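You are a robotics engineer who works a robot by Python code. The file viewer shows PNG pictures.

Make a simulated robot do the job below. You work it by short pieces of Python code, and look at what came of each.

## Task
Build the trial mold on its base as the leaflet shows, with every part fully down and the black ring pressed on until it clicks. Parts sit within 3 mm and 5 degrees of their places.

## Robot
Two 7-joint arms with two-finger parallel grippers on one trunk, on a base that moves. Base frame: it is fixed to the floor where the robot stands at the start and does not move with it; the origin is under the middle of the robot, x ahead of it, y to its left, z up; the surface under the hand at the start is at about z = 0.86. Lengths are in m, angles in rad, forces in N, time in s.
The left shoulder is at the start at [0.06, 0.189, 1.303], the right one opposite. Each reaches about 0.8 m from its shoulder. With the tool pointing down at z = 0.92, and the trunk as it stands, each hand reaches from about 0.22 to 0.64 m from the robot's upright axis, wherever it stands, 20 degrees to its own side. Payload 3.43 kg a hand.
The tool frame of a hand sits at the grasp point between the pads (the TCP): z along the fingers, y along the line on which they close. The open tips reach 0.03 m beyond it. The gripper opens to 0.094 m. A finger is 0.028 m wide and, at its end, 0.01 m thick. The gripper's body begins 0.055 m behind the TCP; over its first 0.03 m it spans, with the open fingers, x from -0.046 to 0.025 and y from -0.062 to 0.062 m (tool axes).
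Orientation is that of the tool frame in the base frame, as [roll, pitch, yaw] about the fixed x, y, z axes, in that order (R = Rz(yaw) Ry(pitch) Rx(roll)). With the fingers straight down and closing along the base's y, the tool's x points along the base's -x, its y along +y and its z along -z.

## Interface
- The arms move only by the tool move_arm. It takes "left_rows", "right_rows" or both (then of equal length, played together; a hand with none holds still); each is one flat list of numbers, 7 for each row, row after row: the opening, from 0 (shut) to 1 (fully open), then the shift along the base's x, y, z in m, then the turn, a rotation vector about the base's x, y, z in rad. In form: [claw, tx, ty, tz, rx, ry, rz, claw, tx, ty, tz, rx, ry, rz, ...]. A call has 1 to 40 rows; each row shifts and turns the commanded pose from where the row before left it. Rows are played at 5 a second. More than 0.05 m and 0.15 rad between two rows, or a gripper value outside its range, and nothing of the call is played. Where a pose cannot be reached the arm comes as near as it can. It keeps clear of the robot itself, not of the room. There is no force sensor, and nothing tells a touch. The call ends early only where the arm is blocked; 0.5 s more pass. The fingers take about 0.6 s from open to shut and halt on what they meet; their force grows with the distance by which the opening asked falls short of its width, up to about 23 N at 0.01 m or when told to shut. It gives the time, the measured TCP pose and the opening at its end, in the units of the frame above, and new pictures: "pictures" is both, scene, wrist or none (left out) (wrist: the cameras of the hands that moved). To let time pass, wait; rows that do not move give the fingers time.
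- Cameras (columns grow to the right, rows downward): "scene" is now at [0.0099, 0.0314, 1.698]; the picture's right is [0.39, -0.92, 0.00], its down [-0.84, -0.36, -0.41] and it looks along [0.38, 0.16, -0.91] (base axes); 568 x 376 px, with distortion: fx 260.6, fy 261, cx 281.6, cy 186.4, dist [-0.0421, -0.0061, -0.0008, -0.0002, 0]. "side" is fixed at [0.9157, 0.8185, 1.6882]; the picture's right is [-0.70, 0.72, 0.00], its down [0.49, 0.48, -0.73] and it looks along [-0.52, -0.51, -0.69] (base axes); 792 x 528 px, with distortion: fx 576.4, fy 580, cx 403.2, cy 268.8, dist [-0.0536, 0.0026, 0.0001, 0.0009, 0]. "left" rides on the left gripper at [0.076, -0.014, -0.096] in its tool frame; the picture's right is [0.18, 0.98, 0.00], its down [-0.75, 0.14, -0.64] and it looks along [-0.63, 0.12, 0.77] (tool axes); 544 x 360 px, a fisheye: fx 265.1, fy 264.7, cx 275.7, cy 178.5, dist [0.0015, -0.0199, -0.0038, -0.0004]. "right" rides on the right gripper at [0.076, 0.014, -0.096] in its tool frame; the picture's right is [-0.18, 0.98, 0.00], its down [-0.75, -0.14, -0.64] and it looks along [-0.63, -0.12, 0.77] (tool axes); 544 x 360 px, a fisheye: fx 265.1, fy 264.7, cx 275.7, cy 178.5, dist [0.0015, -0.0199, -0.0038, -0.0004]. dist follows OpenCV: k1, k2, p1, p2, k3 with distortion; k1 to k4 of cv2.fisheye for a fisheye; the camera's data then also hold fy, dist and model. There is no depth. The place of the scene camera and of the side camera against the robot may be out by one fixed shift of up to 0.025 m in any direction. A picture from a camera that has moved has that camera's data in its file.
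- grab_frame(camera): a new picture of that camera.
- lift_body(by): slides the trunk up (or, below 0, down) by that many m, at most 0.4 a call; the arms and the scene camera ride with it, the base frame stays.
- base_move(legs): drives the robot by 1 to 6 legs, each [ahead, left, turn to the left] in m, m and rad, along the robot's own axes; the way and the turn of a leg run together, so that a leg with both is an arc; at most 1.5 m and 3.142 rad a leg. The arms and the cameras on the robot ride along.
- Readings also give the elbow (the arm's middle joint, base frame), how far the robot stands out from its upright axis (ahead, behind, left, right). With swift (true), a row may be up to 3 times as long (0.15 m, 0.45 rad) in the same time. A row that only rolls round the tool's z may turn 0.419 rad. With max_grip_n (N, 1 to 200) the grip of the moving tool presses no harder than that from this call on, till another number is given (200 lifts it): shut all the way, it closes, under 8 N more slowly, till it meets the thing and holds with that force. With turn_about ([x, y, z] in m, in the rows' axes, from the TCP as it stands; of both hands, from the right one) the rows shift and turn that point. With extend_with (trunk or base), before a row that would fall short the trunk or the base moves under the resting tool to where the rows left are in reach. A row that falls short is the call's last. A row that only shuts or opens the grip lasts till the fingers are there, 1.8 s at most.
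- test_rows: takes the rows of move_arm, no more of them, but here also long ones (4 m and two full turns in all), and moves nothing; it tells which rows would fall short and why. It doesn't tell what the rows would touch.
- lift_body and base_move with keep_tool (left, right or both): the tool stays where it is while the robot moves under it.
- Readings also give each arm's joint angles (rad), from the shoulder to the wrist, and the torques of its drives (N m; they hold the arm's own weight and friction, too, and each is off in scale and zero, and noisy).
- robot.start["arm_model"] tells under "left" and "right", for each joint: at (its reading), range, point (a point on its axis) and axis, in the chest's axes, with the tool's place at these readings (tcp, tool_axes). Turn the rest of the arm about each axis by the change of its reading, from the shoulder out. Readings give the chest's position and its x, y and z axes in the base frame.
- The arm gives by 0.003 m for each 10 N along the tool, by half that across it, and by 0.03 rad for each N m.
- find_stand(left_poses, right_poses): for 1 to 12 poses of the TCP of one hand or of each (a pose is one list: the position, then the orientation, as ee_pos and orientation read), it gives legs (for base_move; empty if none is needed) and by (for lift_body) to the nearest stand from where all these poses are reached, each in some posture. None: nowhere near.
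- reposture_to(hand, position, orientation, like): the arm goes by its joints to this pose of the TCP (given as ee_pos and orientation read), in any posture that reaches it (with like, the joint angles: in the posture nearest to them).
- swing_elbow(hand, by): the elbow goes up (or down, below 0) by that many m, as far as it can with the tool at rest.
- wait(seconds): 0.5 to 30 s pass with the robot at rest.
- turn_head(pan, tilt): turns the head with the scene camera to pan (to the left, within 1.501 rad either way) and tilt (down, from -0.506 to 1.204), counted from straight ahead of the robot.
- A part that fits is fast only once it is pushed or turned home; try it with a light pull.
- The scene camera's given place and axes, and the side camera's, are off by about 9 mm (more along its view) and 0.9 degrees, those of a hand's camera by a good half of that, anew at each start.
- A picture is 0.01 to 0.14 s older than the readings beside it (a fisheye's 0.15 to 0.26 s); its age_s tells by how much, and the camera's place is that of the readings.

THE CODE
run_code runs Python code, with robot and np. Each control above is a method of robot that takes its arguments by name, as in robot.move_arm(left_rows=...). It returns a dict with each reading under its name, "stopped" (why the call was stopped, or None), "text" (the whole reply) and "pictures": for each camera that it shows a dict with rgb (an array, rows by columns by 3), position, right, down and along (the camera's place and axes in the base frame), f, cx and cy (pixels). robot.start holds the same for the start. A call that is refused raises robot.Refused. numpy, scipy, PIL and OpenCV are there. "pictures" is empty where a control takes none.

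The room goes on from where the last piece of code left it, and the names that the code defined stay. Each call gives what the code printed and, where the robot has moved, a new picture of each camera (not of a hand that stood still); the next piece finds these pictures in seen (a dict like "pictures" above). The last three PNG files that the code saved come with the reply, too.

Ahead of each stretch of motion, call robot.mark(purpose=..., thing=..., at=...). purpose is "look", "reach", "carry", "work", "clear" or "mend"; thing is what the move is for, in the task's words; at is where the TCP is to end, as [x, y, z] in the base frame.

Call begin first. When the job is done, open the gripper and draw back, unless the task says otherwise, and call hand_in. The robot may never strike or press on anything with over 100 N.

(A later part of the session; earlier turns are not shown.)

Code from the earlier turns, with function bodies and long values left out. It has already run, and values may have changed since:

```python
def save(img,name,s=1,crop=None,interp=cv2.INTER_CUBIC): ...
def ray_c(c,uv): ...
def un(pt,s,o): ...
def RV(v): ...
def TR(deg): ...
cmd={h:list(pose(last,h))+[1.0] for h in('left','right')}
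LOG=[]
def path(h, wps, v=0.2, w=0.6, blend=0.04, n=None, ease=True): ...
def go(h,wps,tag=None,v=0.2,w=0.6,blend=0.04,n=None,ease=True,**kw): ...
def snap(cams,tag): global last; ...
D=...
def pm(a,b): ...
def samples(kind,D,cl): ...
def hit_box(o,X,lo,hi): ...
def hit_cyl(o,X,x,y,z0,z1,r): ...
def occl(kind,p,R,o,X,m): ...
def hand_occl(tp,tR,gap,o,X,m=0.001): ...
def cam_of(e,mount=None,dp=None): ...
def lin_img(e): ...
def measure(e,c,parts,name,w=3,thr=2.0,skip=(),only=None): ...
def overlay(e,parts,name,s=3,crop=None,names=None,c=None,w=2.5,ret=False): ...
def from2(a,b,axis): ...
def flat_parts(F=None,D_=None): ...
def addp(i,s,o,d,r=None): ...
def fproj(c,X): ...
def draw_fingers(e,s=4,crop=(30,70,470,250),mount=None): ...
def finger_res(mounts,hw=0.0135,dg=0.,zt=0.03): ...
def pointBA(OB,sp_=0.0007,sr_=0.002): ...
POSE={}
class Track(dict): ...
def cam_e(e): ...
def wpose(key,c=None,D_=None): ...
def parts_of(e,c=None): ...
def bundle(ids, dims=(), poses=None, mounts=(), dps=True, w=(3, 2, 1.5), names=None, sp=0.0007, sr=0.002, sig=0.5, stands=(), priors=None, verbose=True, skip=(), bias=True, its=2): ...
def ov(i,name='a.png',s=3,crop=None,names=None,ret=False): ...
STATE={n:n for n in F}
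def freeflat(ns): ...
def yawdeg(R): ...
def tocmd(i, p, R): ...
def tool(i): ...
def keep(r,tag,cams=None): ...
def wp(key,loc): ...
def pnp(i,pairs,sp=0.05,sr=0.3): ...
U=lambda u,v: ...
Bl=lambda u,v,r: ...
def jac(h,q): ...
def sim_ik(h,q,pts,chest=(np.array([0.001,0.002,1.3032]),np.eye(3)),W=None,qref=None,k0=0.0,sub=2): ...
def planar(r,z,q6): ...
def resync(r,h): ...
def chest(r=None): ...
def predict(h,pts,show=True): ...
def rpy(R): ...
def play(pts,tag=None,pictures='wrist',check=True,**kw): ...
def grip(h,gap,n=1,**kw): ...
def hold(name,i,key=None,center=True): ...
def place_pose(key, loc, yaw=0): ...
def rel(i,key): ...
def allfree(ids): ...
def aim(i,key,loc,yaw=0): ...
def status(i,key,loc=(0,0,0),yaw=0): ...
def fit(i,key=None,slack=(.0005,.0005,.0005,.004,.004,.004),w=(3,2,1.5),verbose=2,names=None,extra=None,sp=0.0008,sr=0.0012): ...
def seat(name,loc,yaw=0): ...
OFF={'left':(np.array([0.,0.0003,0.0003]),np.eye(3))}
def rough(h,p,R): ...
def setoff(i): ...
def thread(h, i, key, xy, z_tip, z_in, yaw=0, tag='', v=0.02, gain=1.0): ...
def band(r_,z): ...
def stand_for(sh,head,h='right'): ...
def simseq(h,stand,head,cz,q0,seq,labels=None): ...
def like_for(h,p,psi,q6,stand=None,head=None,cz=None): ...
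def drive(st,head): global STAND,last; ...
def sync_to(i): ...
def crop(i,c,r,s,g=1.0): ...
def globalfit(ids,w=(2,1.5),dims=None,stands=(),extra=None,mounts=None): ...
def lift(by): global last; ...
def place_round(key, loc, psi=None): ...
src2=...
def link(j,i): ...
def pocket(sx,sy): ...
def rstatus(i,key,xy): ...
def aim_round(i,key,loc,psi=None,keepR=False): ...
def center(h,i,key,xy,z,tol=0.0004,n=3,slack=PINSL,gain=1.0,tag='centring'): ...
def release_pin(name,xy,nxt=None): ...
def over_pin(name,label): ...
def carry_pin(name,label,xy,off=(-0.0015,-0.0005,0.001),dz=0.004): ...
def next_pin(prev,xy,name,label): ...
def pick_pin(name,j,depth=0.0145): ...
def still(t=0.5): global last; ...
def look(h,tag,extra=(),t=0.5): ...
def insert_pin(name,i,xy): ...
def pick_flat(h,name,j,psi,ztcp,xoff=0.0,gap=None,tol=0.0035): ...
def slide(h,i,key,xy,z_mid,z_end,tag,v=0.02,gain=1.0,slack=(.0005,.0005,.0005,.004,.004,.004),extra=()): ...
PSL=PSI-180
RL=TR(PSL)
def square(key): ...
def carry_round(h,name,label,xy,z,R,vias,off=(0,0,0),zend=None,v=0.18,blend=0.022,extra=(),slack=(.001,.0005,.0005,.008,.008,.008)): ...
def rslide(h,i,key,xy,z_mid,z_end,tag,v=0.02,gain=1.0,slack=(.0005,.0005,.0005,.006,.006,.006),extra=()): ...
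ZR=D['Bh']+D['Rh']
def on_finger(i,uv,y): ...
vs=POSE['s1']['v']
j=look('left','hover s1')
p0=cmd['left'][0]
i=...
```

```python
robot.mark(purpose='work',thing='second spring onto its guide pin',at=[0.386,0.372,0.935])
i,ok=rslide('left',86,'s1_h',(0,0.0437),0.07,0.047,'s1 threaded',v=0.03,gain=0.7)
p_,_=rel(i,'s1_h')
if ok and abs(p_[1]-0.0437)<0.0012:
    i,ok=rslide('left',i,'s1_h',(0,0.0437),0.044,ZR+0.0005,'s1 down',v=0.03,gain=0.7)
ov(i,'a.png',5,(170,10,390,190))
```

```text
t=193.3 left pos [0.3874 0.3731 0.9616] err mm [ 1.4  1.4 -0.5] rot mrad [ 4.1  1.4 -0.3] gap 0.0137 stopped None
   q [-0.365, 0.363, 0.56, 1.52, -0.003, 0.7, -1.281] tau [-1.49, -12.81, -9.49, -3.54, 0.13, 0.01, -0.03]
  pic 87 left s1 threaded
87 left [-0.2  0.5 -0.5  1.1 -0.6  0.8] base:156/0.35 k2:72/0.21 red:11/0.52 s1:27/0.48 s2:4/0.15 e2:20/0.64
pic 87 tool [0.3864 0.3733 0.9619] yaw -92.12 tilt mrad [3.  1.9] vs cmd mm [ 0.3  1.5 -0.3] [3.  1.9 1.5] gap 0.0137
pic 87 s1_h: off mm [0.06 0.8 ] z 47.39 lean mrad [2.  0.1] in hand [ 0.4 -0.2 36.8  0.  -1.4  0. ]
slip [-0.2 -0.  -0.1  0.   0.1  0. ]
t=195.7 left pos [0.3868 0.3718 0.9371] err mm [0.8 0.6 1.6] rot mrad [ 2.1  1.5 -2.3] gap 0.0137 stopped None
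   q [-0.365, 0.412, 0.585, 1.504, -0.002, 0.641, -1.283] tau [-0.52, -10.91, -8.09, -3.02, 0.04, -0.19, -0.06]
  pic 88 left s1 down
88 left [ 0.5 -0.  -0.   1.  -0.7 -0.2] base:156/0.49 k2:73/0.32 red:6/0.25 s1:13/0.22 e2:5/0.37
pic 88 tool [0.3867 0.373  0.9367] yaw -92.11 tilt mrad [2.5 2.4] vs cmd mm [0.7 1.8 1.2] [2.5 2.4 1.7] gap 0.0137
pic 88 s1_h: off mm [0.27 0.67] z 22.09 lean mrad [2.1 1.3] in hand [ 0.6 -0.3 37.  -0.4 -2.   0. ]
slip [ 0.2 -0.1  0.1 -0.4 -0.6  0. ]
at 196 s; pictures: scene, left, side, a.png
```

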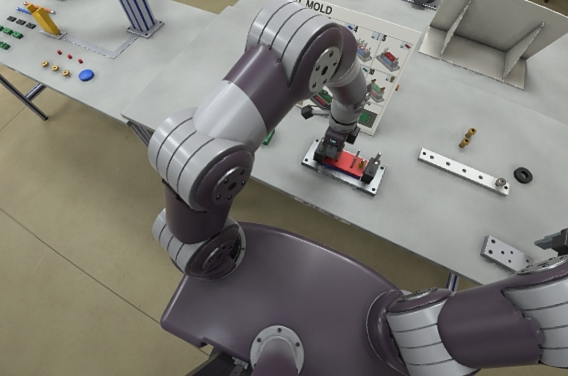

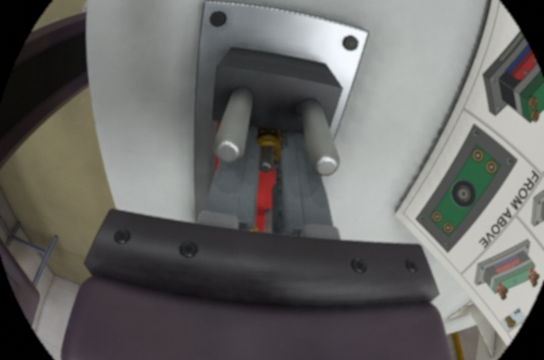

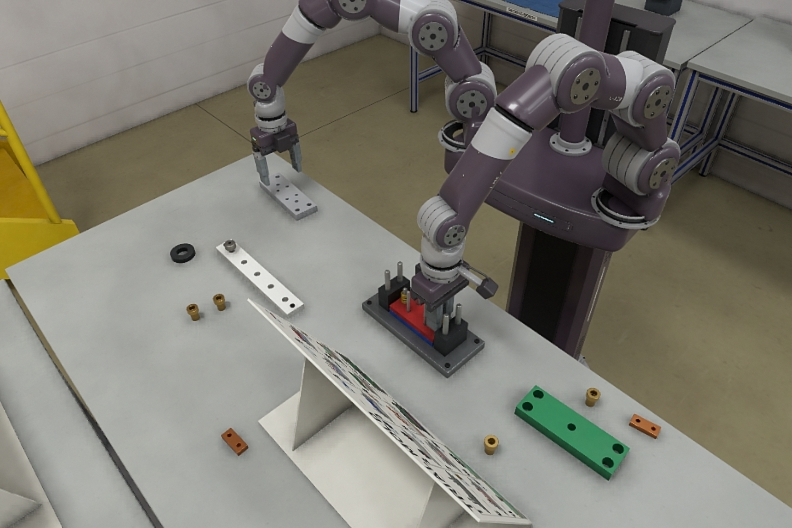

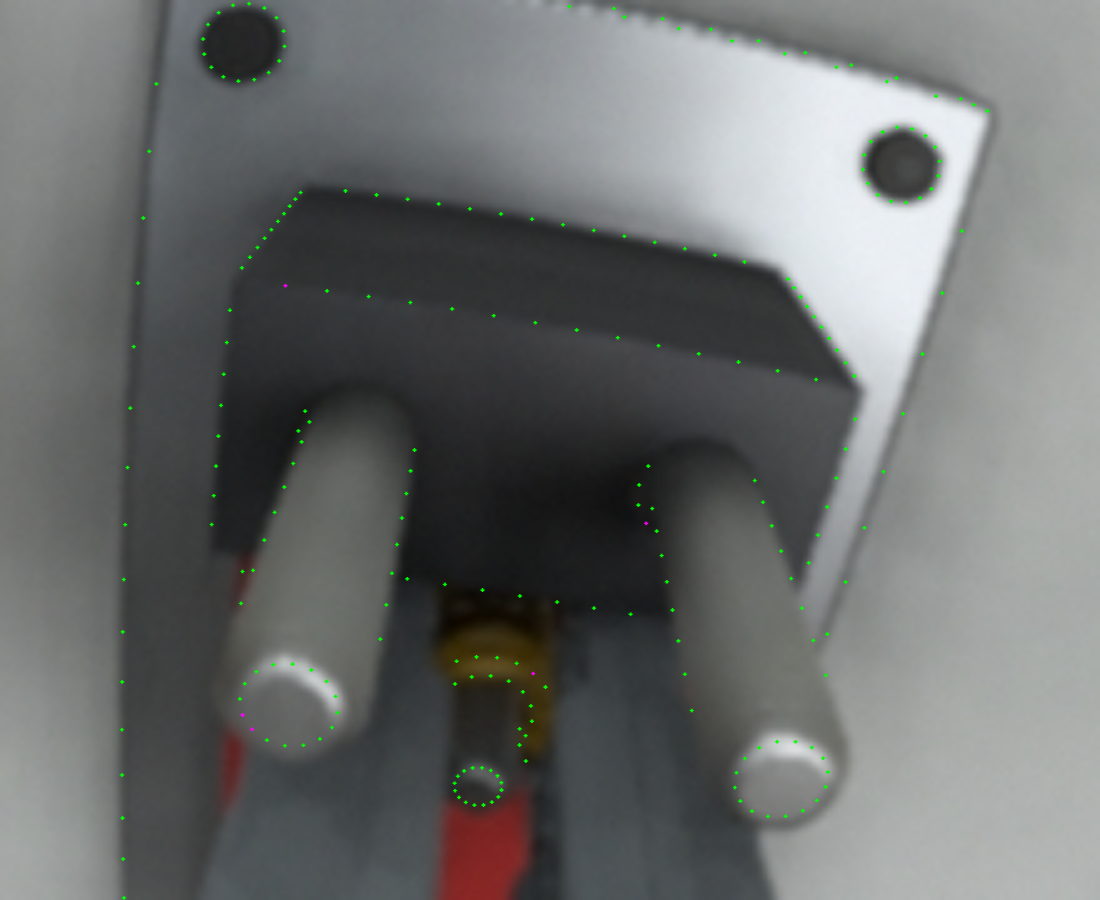

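```python
D.update(Cp=0.0054,Cg=0.0044,Ce=0.0037)
sd=bundle([1,3,14,69,70,78,79],dims=['Cx','Cy','Ch','Cp','Cg','Ce'],poses={'gray':[0,1,5]},w=(2.5,2,1.5),sp=0.0008,sr=0.001)
robot.mark(purpose='clear',thing='second spring',at=[0.375,0.52,1.03])
grip('left',0.024);seat('s1',(0,D['gy'],ZR+0.001));POSE['s2_m']['v'][2]=ZR+0.001
p0=cmd['left'][0]
go('left',[(p0+[0,0,0.045],None,None)],v=0.06)
vg=POSE['gray']['v'];psg=np.degrees(vg[5])+90;Rg=TR(psg)
pg=np.array([vg[0],vg[1],D['zt']+0.0335])+Rg[:,0]*0.012-[0,-0.001,-0.001]
robot.mark(purpose='reach',thing='gray plate',at=list(map(float,pg)))
pl=path('left',[(p0+[0,0,0.09],None,None),(np.array([0.375,0.52,1.03]),RV([-np.radians(15),0,0])@RL,0.04)],v=0.15,blend=0.02)
pr=path('right',[(pg,Rg,None)],v=0.07)
play({'left':pl,'right':pr})
still();ids=snap(['right','left','side'],'at gray')
fit(ids[0],extra={'gray':[0,1,5]});c=cam_e(LOG[ids[0]]);print('bottom in tool',c['tR'].T@(wp('gray',(0,0,0))-c['tp']))
fit(ids[1]);ov(ids[1],'a.png',6,(190,60,370,230));save(LOG[ids[2]]['rgb'],'b.png',9,(355,245,490,380))
```

```text
1 right [ 1.   1.2 -0.4 -0.7 -0.3  0.7] 0.24
3 side [ 0.  0. -0.  0. -0.  0.] 0.14
14 right [ 0.3 -0.2  0.5 -0.1  0.2  0.4] 0.22
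69 right [ 0.1  0.2  0.6  0.3 -0.2  1.2] 0.2
70 right [-0.2 -0.5 -0.8  0.7  0.2 -0.2] 0.26
78 right [ 1.1 -0.1 -1.   0.1  0.9 -0.1] 0.21
79 side [ 0. -0. -0.  0. -0.  0.] 0.21
Cx=28.88(0.06) Cy=88.09(0.13) Ch=17.19(0.11) Cp=5.27(0.05) Cg=4.29(0.07) Ce=3.62(0.05)
t=196.8 left pos [0.3865 0.3713 0.9358] err mm [0.5 0.1 0.3] rot mrad [ 4.1  1.4 -2.3] gap 0.0237 stopped None
   q [-0.367, 0.414, 0.588, 1.504, -0.003, 0.637, -1.279] tau [-1.33, -13.28, -9.53, -3.17, 0.11, 0.01, -0.01]
t=198.4 left pos [0.3873 0.3701 0.9811] err mm [ 1.3 -1.1  0.6] rot mrad [ 4.1  1.4 -2.3] gap 0.0237 stopped None
   q [-0.367, 0.335, 0.536, 1.524, -0.003, 0.749, -1.279] tau [-1.24, -12.08, -9.66, -3.99, 0.15, 0.08, 0.0]
t=200.6 left pos [0.3766 0.5203 1.0306] err mm [1.6 0.3 0.6] rot mrad [-3.3  1.8 -5.4] gap 0.0399 stopped None
t=200.6 right pos [ 0.3093 -0.1939  0.8923] err mm [ 1.8 -0.6 -1.5] rot mrad [ 0.1  0.6 -1.7] gap 0.0755 stopped None
   q [0.154, 0.18, 0.532, 1.616, 0.337, 0.895, -2.026] tau [-1.66, -10.6, -9.31, -4.09, 0.28, 0.09, 0.01]
   q [0.869, 0.653, 0.438, 1.464, 0.0, 0.588, -2.281] tau [-0.3, -16.09, -12.93, -4.21, -0.06, -0.1, 0.01]
  pic 89 right at gray
  pic 90 left at gray
  pic 91 side at gray
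89 right [-0.3 -0.1 -0.4  0.2  0.3 -0. ] gray:147/0.47 ring:60/0.11
pic 89 tool [ 0.3083 -0.1935  0.8928] yaw 83.07 tilt mrad [0.1 1.8] vs cmd mm [ 0.8 -0.2 -1. ] [ 0.1  1.8 -2.5] gap 0.0755
bottom in tool [-0.0109  0.0019  0.0335]
90 left [ 0.4 -0.2 -0.4  0.6 -0.5  0.8] base:211/0.43 k1:35/0.25 k2:85/0.38 red:57/0.41 u3:64/0.41 s1:31/0.62 s2:41/0.52 e1:16/0.21 e2:20/0.34 e3:20/0.55 e4:41/0.55
pic 90 tool [0.3753 0.5205 1.0303] yaw -92.34 tilt mrad [-260.7    3.5] vs cmd mm [0.3 0.5 0.3] [-1.9  3.1 -1.7] gap 0.0399
at 201 s; pictures: scene, right, left, side, a.png, b.png
```

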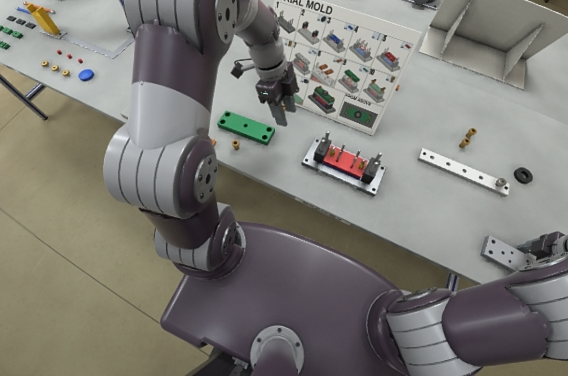

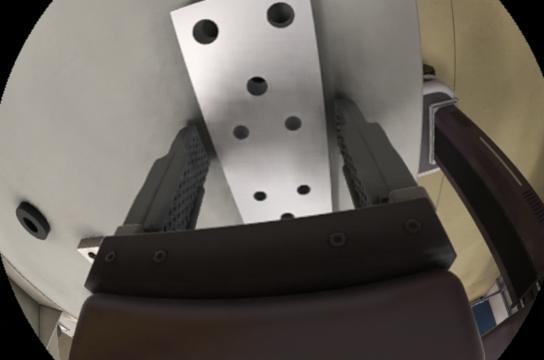

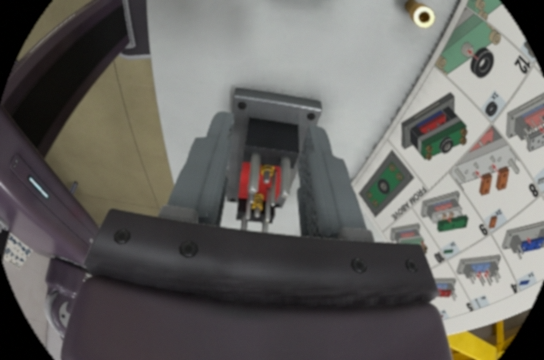

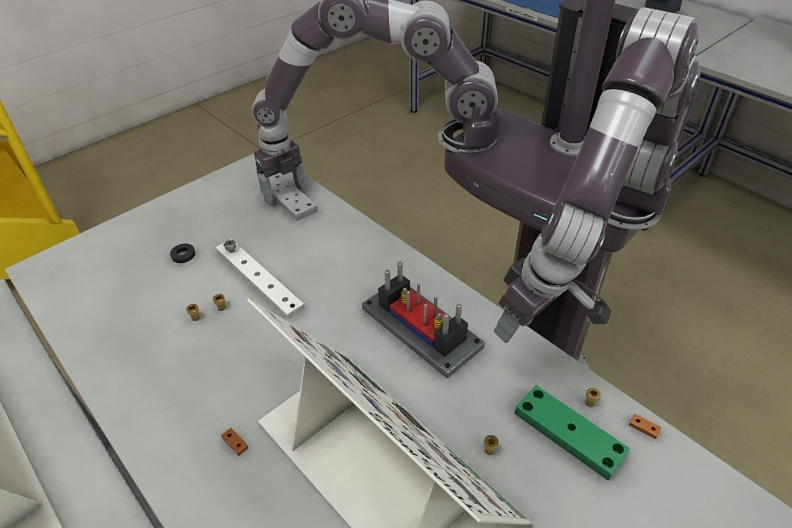

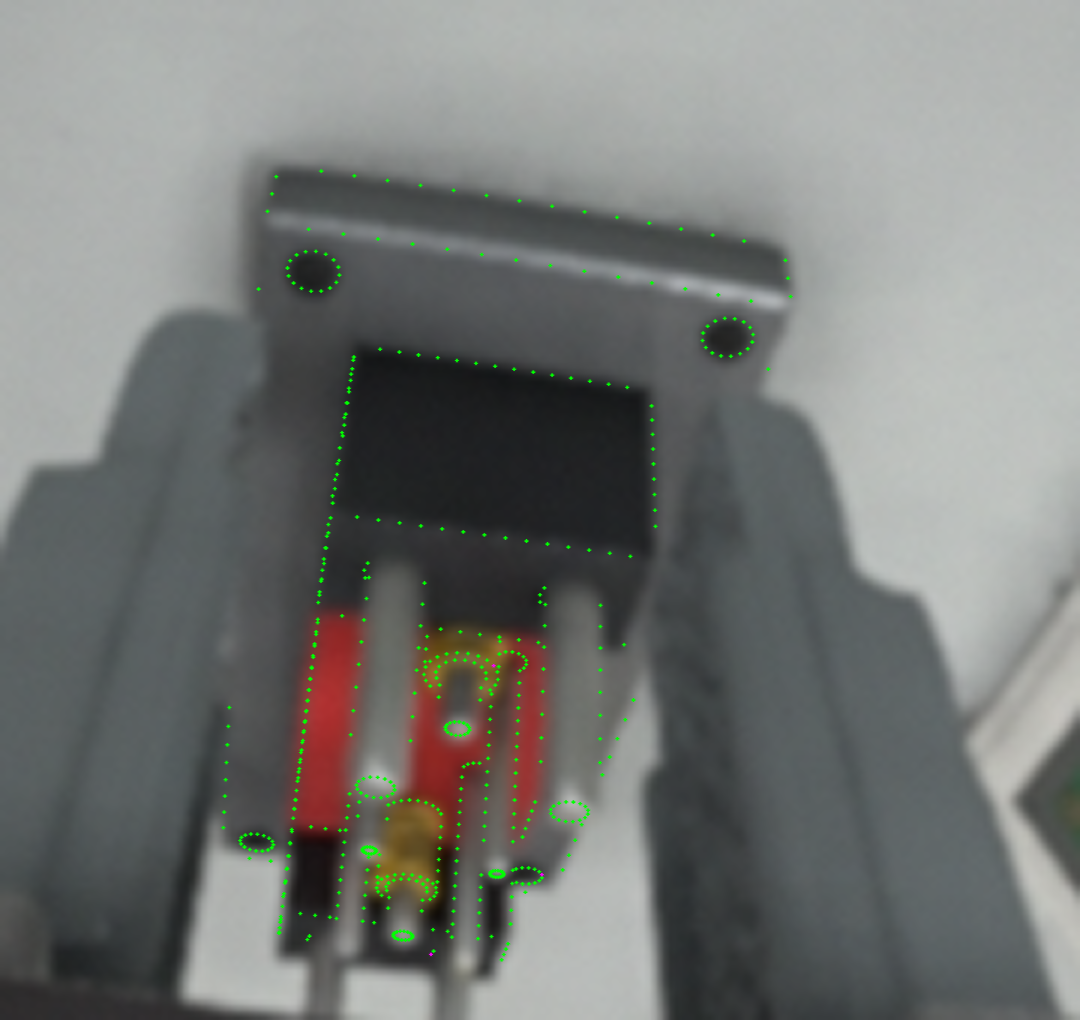

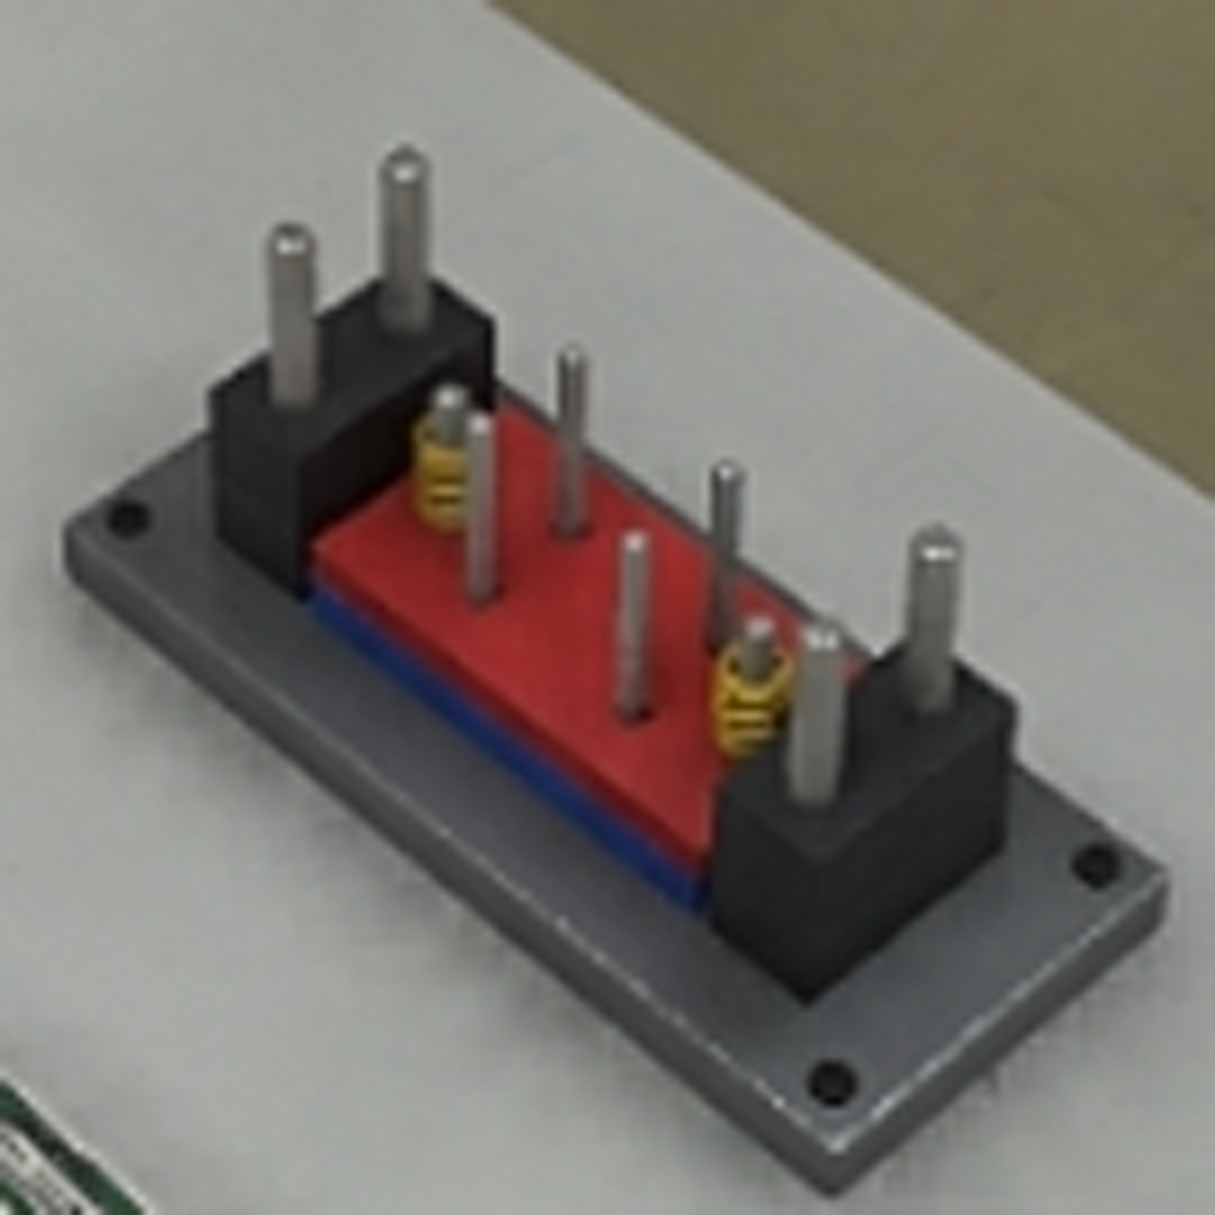

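```python
grip('right',0);hold('gray',89)
j=look('right','gray gripped');fit(j,'gray_h',slack=(.0015,.001,.001,.003,.003,.01),w=(4,3,2,1.5));print(POSE['gray_h']['v']*1e3,wpose('gray_h',cam_e(LOG[j]))[1])
OFF['right']=(np.array([0.0005,0.0004,0.0003]),np.eye(3))
loc=(0,0,0.098)
p,R=place_pose('gray_h',loc);p,R=rough('right',p,R)
robot.mark(purpose='carry',thing='gray plate',at=[float(p[0]),float(p[1]),0.955])
p0=cmd['right'][0]
go('right',[(p0+[0,0,0.07],None,None),(np.array([0.36,0.06,1.025]),R,None),(np.r_[p[:2],1.025],R,None),(p,R,None)],v=0.18,blend=0.03)
i,l,j=look('right','gray over pillars',['left','side']);link(j,i)
def link2(l,i): LOG[l]['hlink']=i
src2=src2.replace("    if q['mode']=='held': return k,c['tp']+c['tR']@v[:3],c['tR']@RV(v[3:])@q['Q']","    if q['mode']=='held':\n        tp,tR=c.get('other',(c['tp'],c['tR']));return k,tp+tR@v[:3],tR@RV(v[3:])@q['Q']")
src2=src2.replace("    return c\ndef wpose","    if 'hlink' in e:\n        c2=cam_e(LOG[e['hlink']]);c['other']=(c2['tp'],c2['tR'])\n    return c\ndef wpose")
src2=src2.replace("if 'link' in e and POSE[key]['mode']=='held' else set())","if 'link' in e and POSE[key]['mode']=='held' else set())|({('E',e['hlink'])} if 'hlink' in e and POSE[key]['mode']=='held' else set())")
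exec(src2[src2.index('def cam_e'):src2.index('DSIG={}')]);exec(src2[src2.index('def bundle'):src2.index('SKIP={}')])
link2(l,i)
fit(i,'gray_h',slack=(.001,.0005,.0005,.004,.01,.004));status(i,'gray_h',loc)
def multi(ids,key,slack=(.0005,.0005,.0005,.003,.005,.003),w=(3,2,1.5)):
    return bundle(ids,poses={key:range(6)},priors={key:(POSE[key]['v'].copy(),slack)},w=w,verbose=2,sp=0.0008,sr=0.001,names=[n for n in STATE if STATE[n][-2:] in('_m','_h') or n=='base'])
multi([i,l,j],'gray_h');status(i,'gray_h',loc)
ov(i,'a.png',4,(130,0,410,240));ov(l,'b.png',6,(190,80,370,240))
```

```text
t=202.1 right pos [ 0.309  -0.194   0.8928] err mm [ 1.5 -0.7 -1. ] rot mrad [ 1.1  0.5 -1.6] gap 0.0577 stopped None
   q [0.869, 0.651, 0.436, 1.463, 0.002, 0.592, -2.283] tau [-0.59, -15.77, -12.93, -4.59, -0.16, -0.49, 0.09]
gray_h [-0.0109  0.      0.0335]
  pic 92 right gray gripped
92 right [-0.2 -0.  -0.5 -0.   0.3 -0. ] gray:139/0.52 ring:60/0.14
pic 92 tool [ 0.3083 -0.1934  0.8933] yaw 83.10 tilt mrad [1.5 1.4] vs cmd mm [ 0.8 -0.1 -0.5] [ 1.5  1.4 -1.9] gap 0.0577
[-11.1002  -0.1018  34.0832   0.3149   0.8101   2.5164] [ 0.3097 -0.1824  0.8593]
t=207.5 right pos [0.384  0.3179 1.0072] err mm [ 0.6  0.1 -2.2] rot mrad [-4.7  0.7 -2.9] gap 0.0577 stopped None
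   q [-0.443, 0.38, 0.368, 1.585, 0.0, 0.81, -1.047] tau [-0.48, -15.86, -15.22, -6.74, -0.05, -0.07, 0.03]
  pic 93 right gray over pillars
  pic 94 left gray over pillars
  pic 95 side gray over pillars
93 right [-0.1  0.9  0.   0.3  0.1  0.7] base:10/1.09 gray:139/0.41 o1:62/0.13
pic 93 tool [0.3834 0.3178 1.0083] yaw 87.62 tilt mrad [-1.8  5. ] vs cmd mm [ 0.   0.  -1.2] [-2.6  2.9 -2.3] gap 0.0577
pic 93 gray_h: off mm [-0.48 -0.28 -1.77] rot mrad [-4.1  2.6 -2.2] in hand [-11.3  -0.1  34.4   0.5   2.2   2.4]
93 right [-0.5  0.8  0.1  0.1  0.1  0.1] base:10/0.66 gray:139/0.36
94 left [ 1.6  0.3 -0.2  0.2 -0.7  0.5] base:150/0.41 k2:85/0.29 red:39/0.47 gray:72/0.20 s1:32/0.83 e4:17/0.29
95 side [ 0.  0. -0.  0. -0.  0.] base:189/0.30 k1:40/0.11 k2:73/0.23 red:91/0.25 blue:30/0.22 gray:166/0.07 s1:32/0.48 s2:23/0.50 e1:7/0.29 e2:26/0.23 e3:7/0.37 e4:35/0.24
pic 93 gray_h: off mm [-0.83 -0.32 -1.82] rot mrad [-3.9  3.  -2.7] in hand [-11.3  -0.1  34.4   0.2   1.8   2.3]
at 208 s; pictures: scene, right, side, a.png, b.png
```

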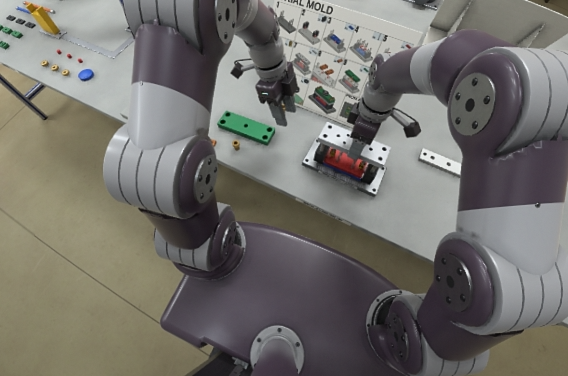

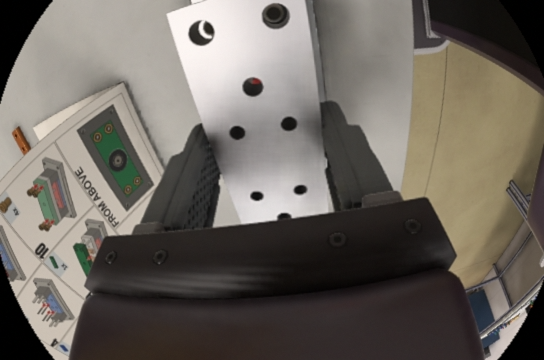

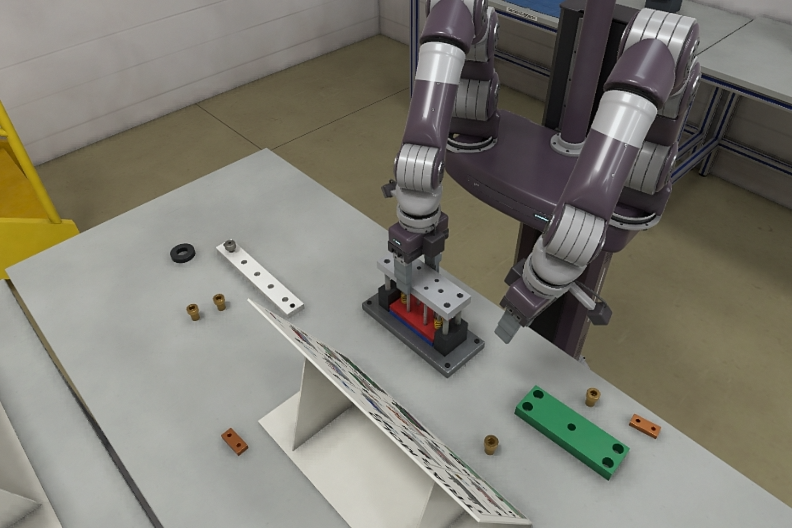

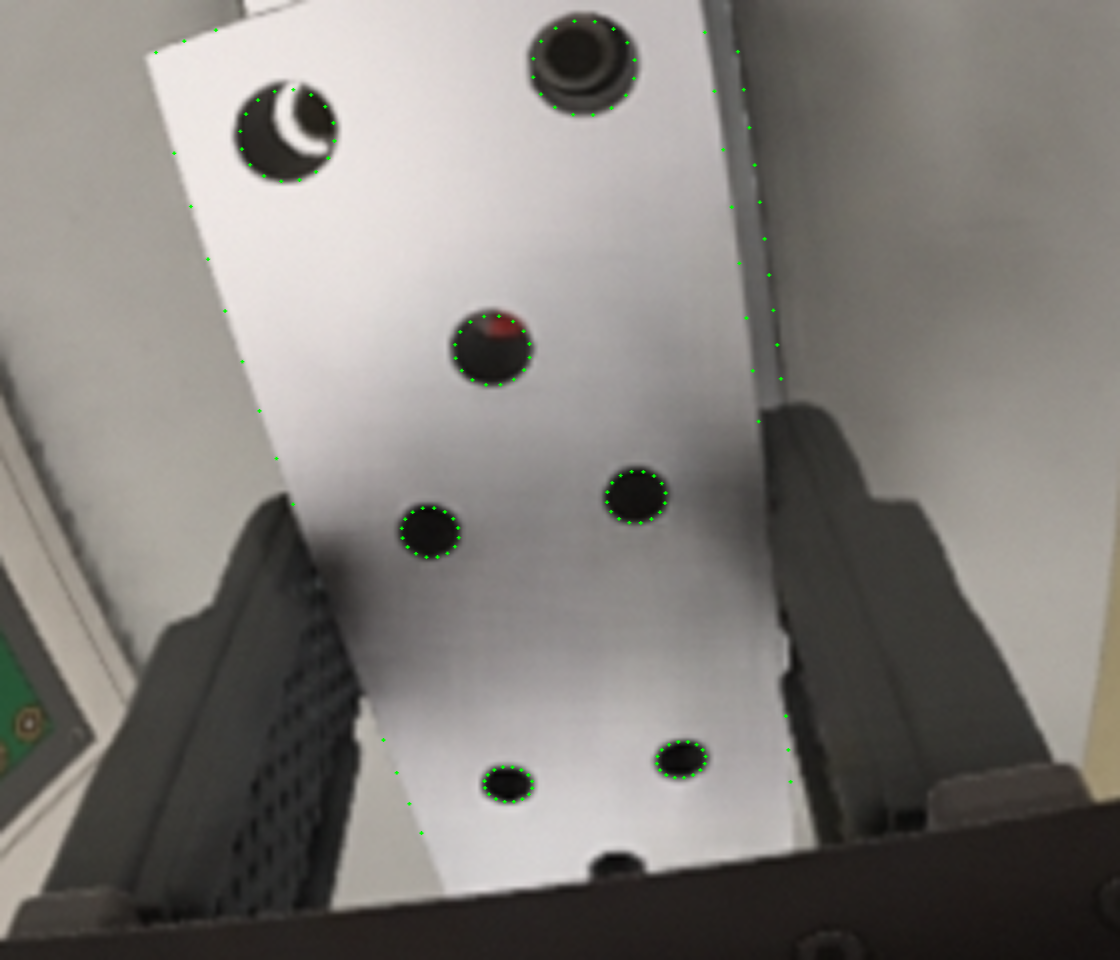

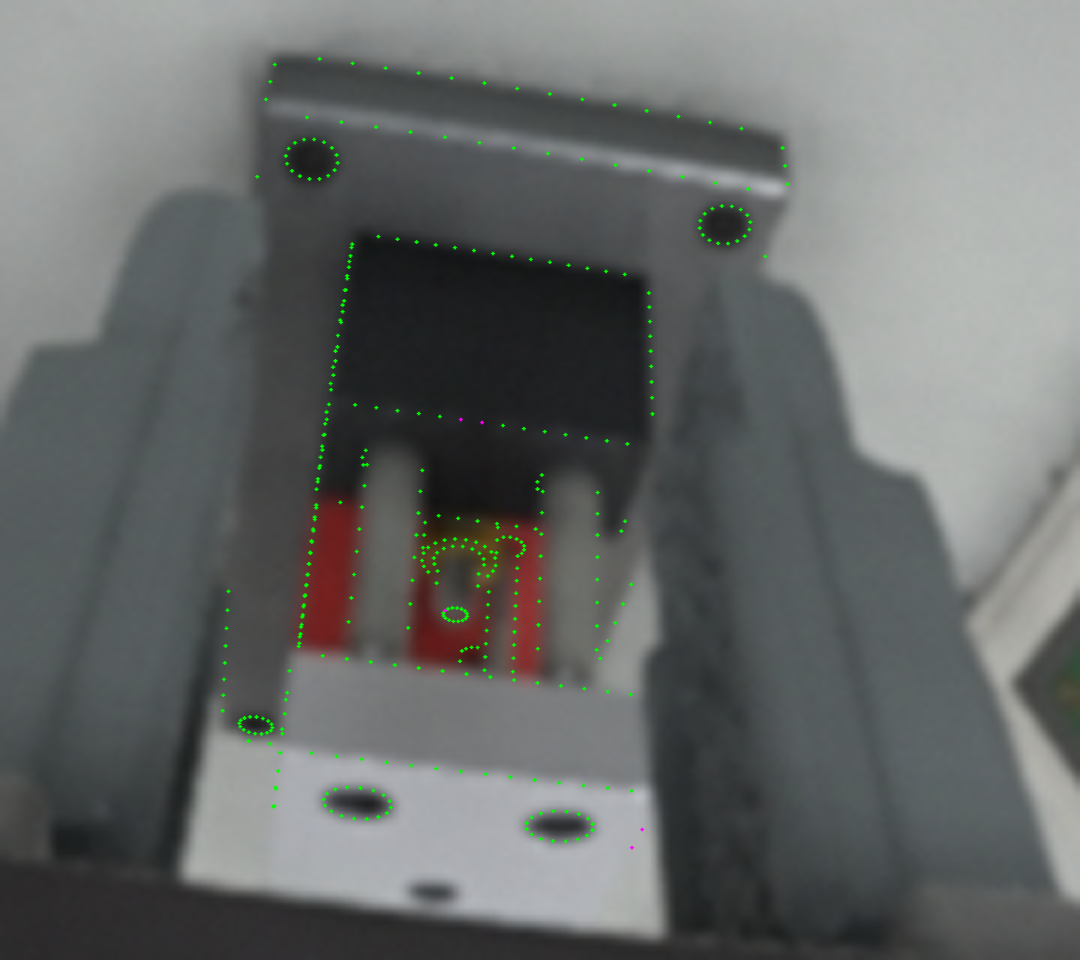

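```python
print(fproj(cam_e(LOG[93]),wp('base',(-.016,-.074,D['ph']))),un((575,52),4,(130,0)))
sd=bundle([92,93,94,95],dims=['Cp','Cg','Ce'],poses={'gray_h':range(6)},priors={'gray_h':(POSE['gray_h']['v'].copy(),(.0005,.0005,.0005,.003,.005,.003))},w=(2,1.5),sp=0.0008,sr=0.001,verbose=0)
status(93,'gray_h',(0,0,0))
def slide3(h,i,key,xy,z_mid,z_end,tag,v=0.02,gain=0.8,other=None):
    p_,_=rel(i,key);Rb=wpose('base')[2];d=Rb@np.r_[(np.array(xy)-p_[:2])*gain,0];p0=LOG[i]['cmd'][0]
    wps=[(p0+d+[0,0,z_end-p_[2]],None,None)]
    if z_mid is not None: wps=[(p0+d+[0,0,z_mid-p_[2]],None,None)]+wps
    go(h,wps,v=v,blend=0.001)
    ids=look(h,tag,['side']+([other] if other else []));link(ids[1],ids[0])
    if other: link2(ids[2],ids[0])
    v0=POSE[key]['v'].copy();multi(ids,key);o,a=status(ids[0],key,(*xy,z_end));slip=POSE[key]['v']-v0;print('slip',(slip*1e3).round(1))
    return ids[0],(abs(o[2])<0.002 and np.abs(slip[:3]).max()<0.001 and np.abs(slip[3:]).max()<0.012)
robot.mark(purpose='work',thing='gray plate onto the pillars and pins',at=[0.384,0.318,0.956])
i,ok=slide3('right',93,'gray_h',(0,0),0.093,0.080,'gray on pillars',v=0.015,other='left')
if ok: i,ok=slide3('right',i,'gray_h',(-0.0001,-0.0001),None,0.064,'gray on pins',v=0.015,gain=0.5,other='left')
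save(LOG[i]['rgb'],'a.png',5,(160,0,340,230))
```

```text
[[272.8662  13.7223]] (273.375, 12.625)
pic 93 gray_h: off mm [-0.8  -0.26 96.22] rot mrad [-3.1  2.3 -2.3] in hand [-11.   -0.1  34.1   0.3   0.9   1.9]
t=210.1 right pos [0.383  0.3178 0.9934] err mm [-1.  -0.2  0.2] rot mrad [-4.7  0.7 -2.9] gap 0.0577 stopped None
   q [-0.445, 0.405, 0.384, 1.581, 0.0, 0.773, -1.045] tau [-0.32, -15.4, -15.48, -7.41, 0.04, 0.05, 0.04]
  pic 96 right gray on pillars
  pic 97 side gray on pillars
  pic 98 left gray on pillars
96 right [-0.1  0.2 -1.2 -0.1  0.1  0. ] base:9/0.97 gray:137/0.12
97 side [ 0.  0. -0.  0. -0.  0.] base:160/0.31 k1:43/0.12 k2:68/0.22 red:85/0.28 blue:30/0.24 gray:164/0.17 s1:20/0.63 s2:9/0.45 e2:16/0.21 e4:22/0.19
98 left [ 1.6  0.4  0.1  0.2 -0.3  0.5] base:122/0.41 k2:84/0.32 red:19/0.39 gray:102/0.28 s1:25/0.82 e4:5/0.50
pic 96 gray_h: off mm [-0.26  0.77  1.72] rot mrad [-1.2  1.4 -2.9] in hand [-11.   -0.1  34.1   0.2   0.8   2.1]
slip [ 0.   0.   0.  -0.1 -0.1  0.1]
t=212.3 right pos [0.3836 0.3182 0.9759] err mm [-0.5  0.7  0.4] rot mrad [-4.7  0.7 -2.9] gap 0.0577 stopped None
   q [-0.443, 0.433, 0.405, 1.578, 0.0, 0.728, -1.049] tau [-0.61, -15.92, -15.41, -6.95, -0.04, -0.17, 0.01]
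  pic 99 right gray on pins
  pic 100 side gray on pins
  pic 101 left gray on pins
99 right [ 0.3  0.  -0.5 -0.3  0.   0.4] base:44/0.36 gray:116/0.13
100 side [ 0.  0. -0.  0. -0.  0.] base:174/0.37 k1:39/0.18 k2:69/0.20 red:58/0.26 blue:30/0.24 gray:143/0.12 e2:4/0.21 e4:10/0.16
101 left [ 1.6  0.3 -0.8  0.1 -0.6  0.2] base:130/0.47 k2:79/0.33 gray:125/0.20
pic 99 gray_h: off mm [ 0.59 -0.26 -0.86] rot mrad [-2.4  0.7 -1.8] in hand [-10.9  -0.1  34.1   0.1   2.4   1.4]
slip [ 0.   0.  -0.  -0.1  1.7 -0.6]
at 213 s; pictures: scene, right, side, a.png
```

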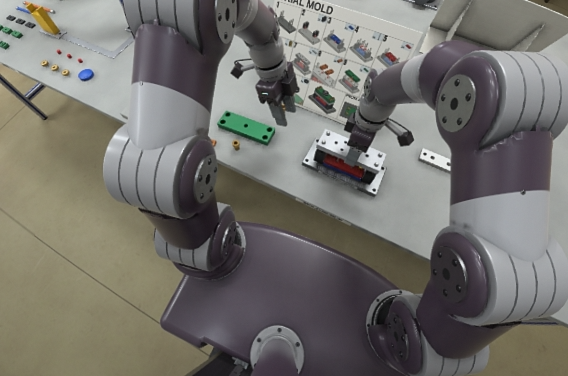

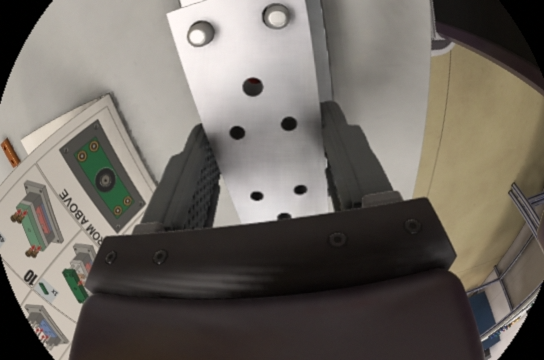

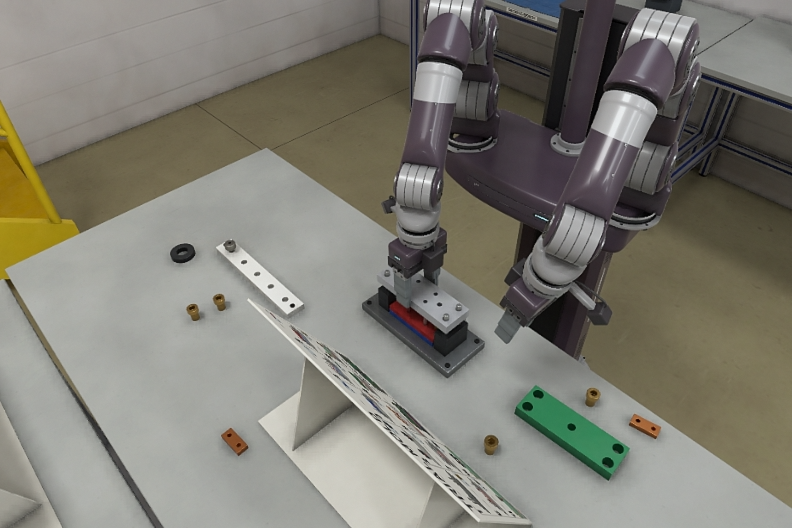

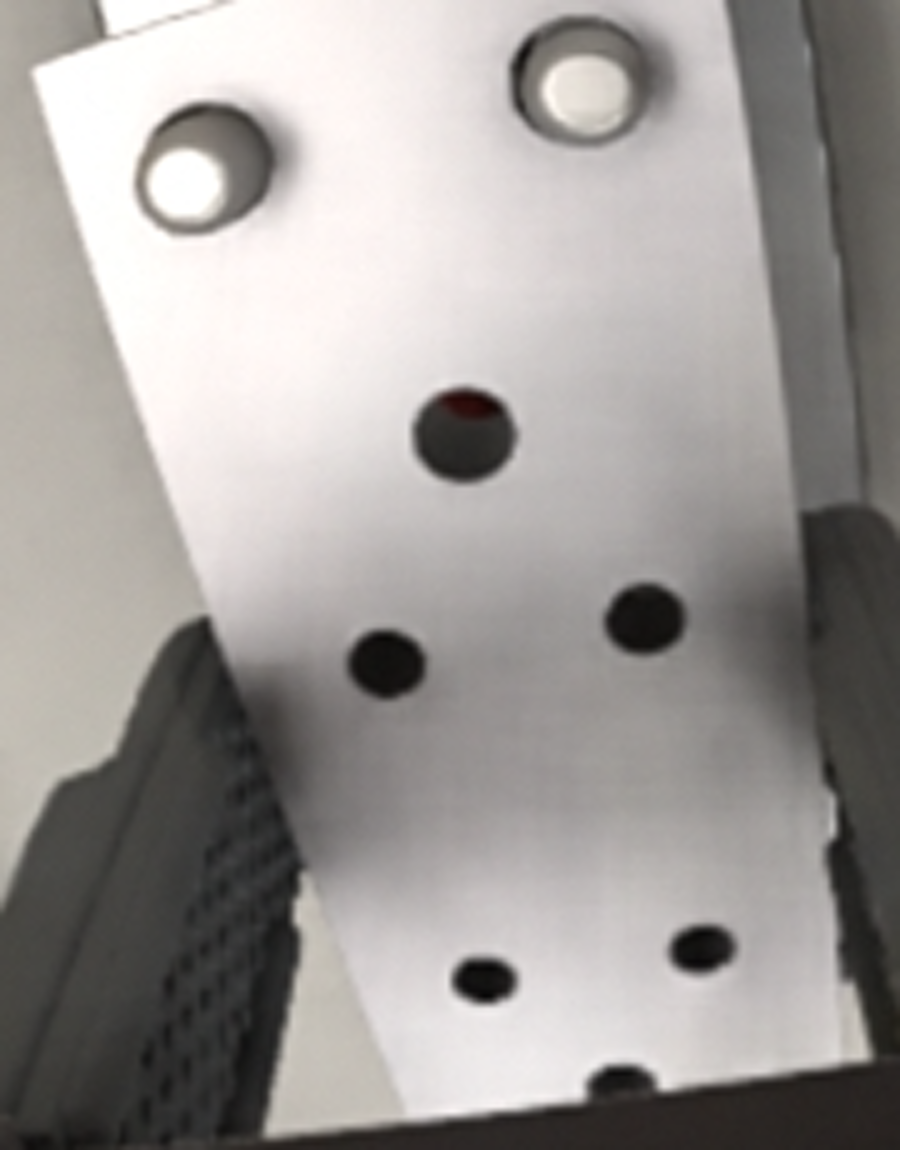

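```python
i,ok=slide3('right',i,'gray_h',(0,0),None,D['kh']-0.0003,'gray down',v=0.02,gain=0.6,other='left')
save(LOG[i]['rgb'],'a.png',4,(160,0,340,230));save(LOG[i+1]['rgb'],'b.png',8,(355,255,490,380));save(LOG[i+2]['rgb'],'c.png',6,(210,110,330,230))
```

```text
t=214.5 right pos [0.3834 0.3171 0.9559] err mm [-0.4 -0.6  0.2] rot mrad [ 2.2 -1.6 -2.9] gap 0.0577 stopped None
   q [-0.442, 0.459, 0.428, 1.576, 0.003, 0.675, -1.052] tau [0.17, -15.55, -13.82, -5.04, 0.04, 0.09, -0.06]
  pic 102 right gray down
  pic 103 side gray down
  pic 104 left gray down
102 right [-0.  -0.9 -1.   0.1 -0.1 -0.4] base:53/0.69 gray:70/0.16 e1:16/0.64 e2:17/0.80 e3:15/1.25 e4:17/0.47
103 side [ 0.  0. -0.  0. -0. -0.] base:188/0.35 k1:28/0.21 k2:43/0.25 red:53/0.30 blue:30/0.23 gray:131/0.12 e3:18/0.24 e4:18/0.53
104 left [ 1.7  0.5 -0.  -0.  -0.4  0.1] base:127/0.53 k2:48/0.22 gray:149/0.27 e3:18/0.58 e4:18/0.67
pic 102 gray_h: off mm [-0.09 -0.38  1.14] rot mrad [ 2.3 -0.4 -1.7] in hand [-11.   -0.1  34.3  -0.5   0.1   1.9]
slip [-0.  -0.   0.2 -0.6 -2.4  0.5]
at 215 s; pictures: scene, right, side, a.png, b.png, c.png
```

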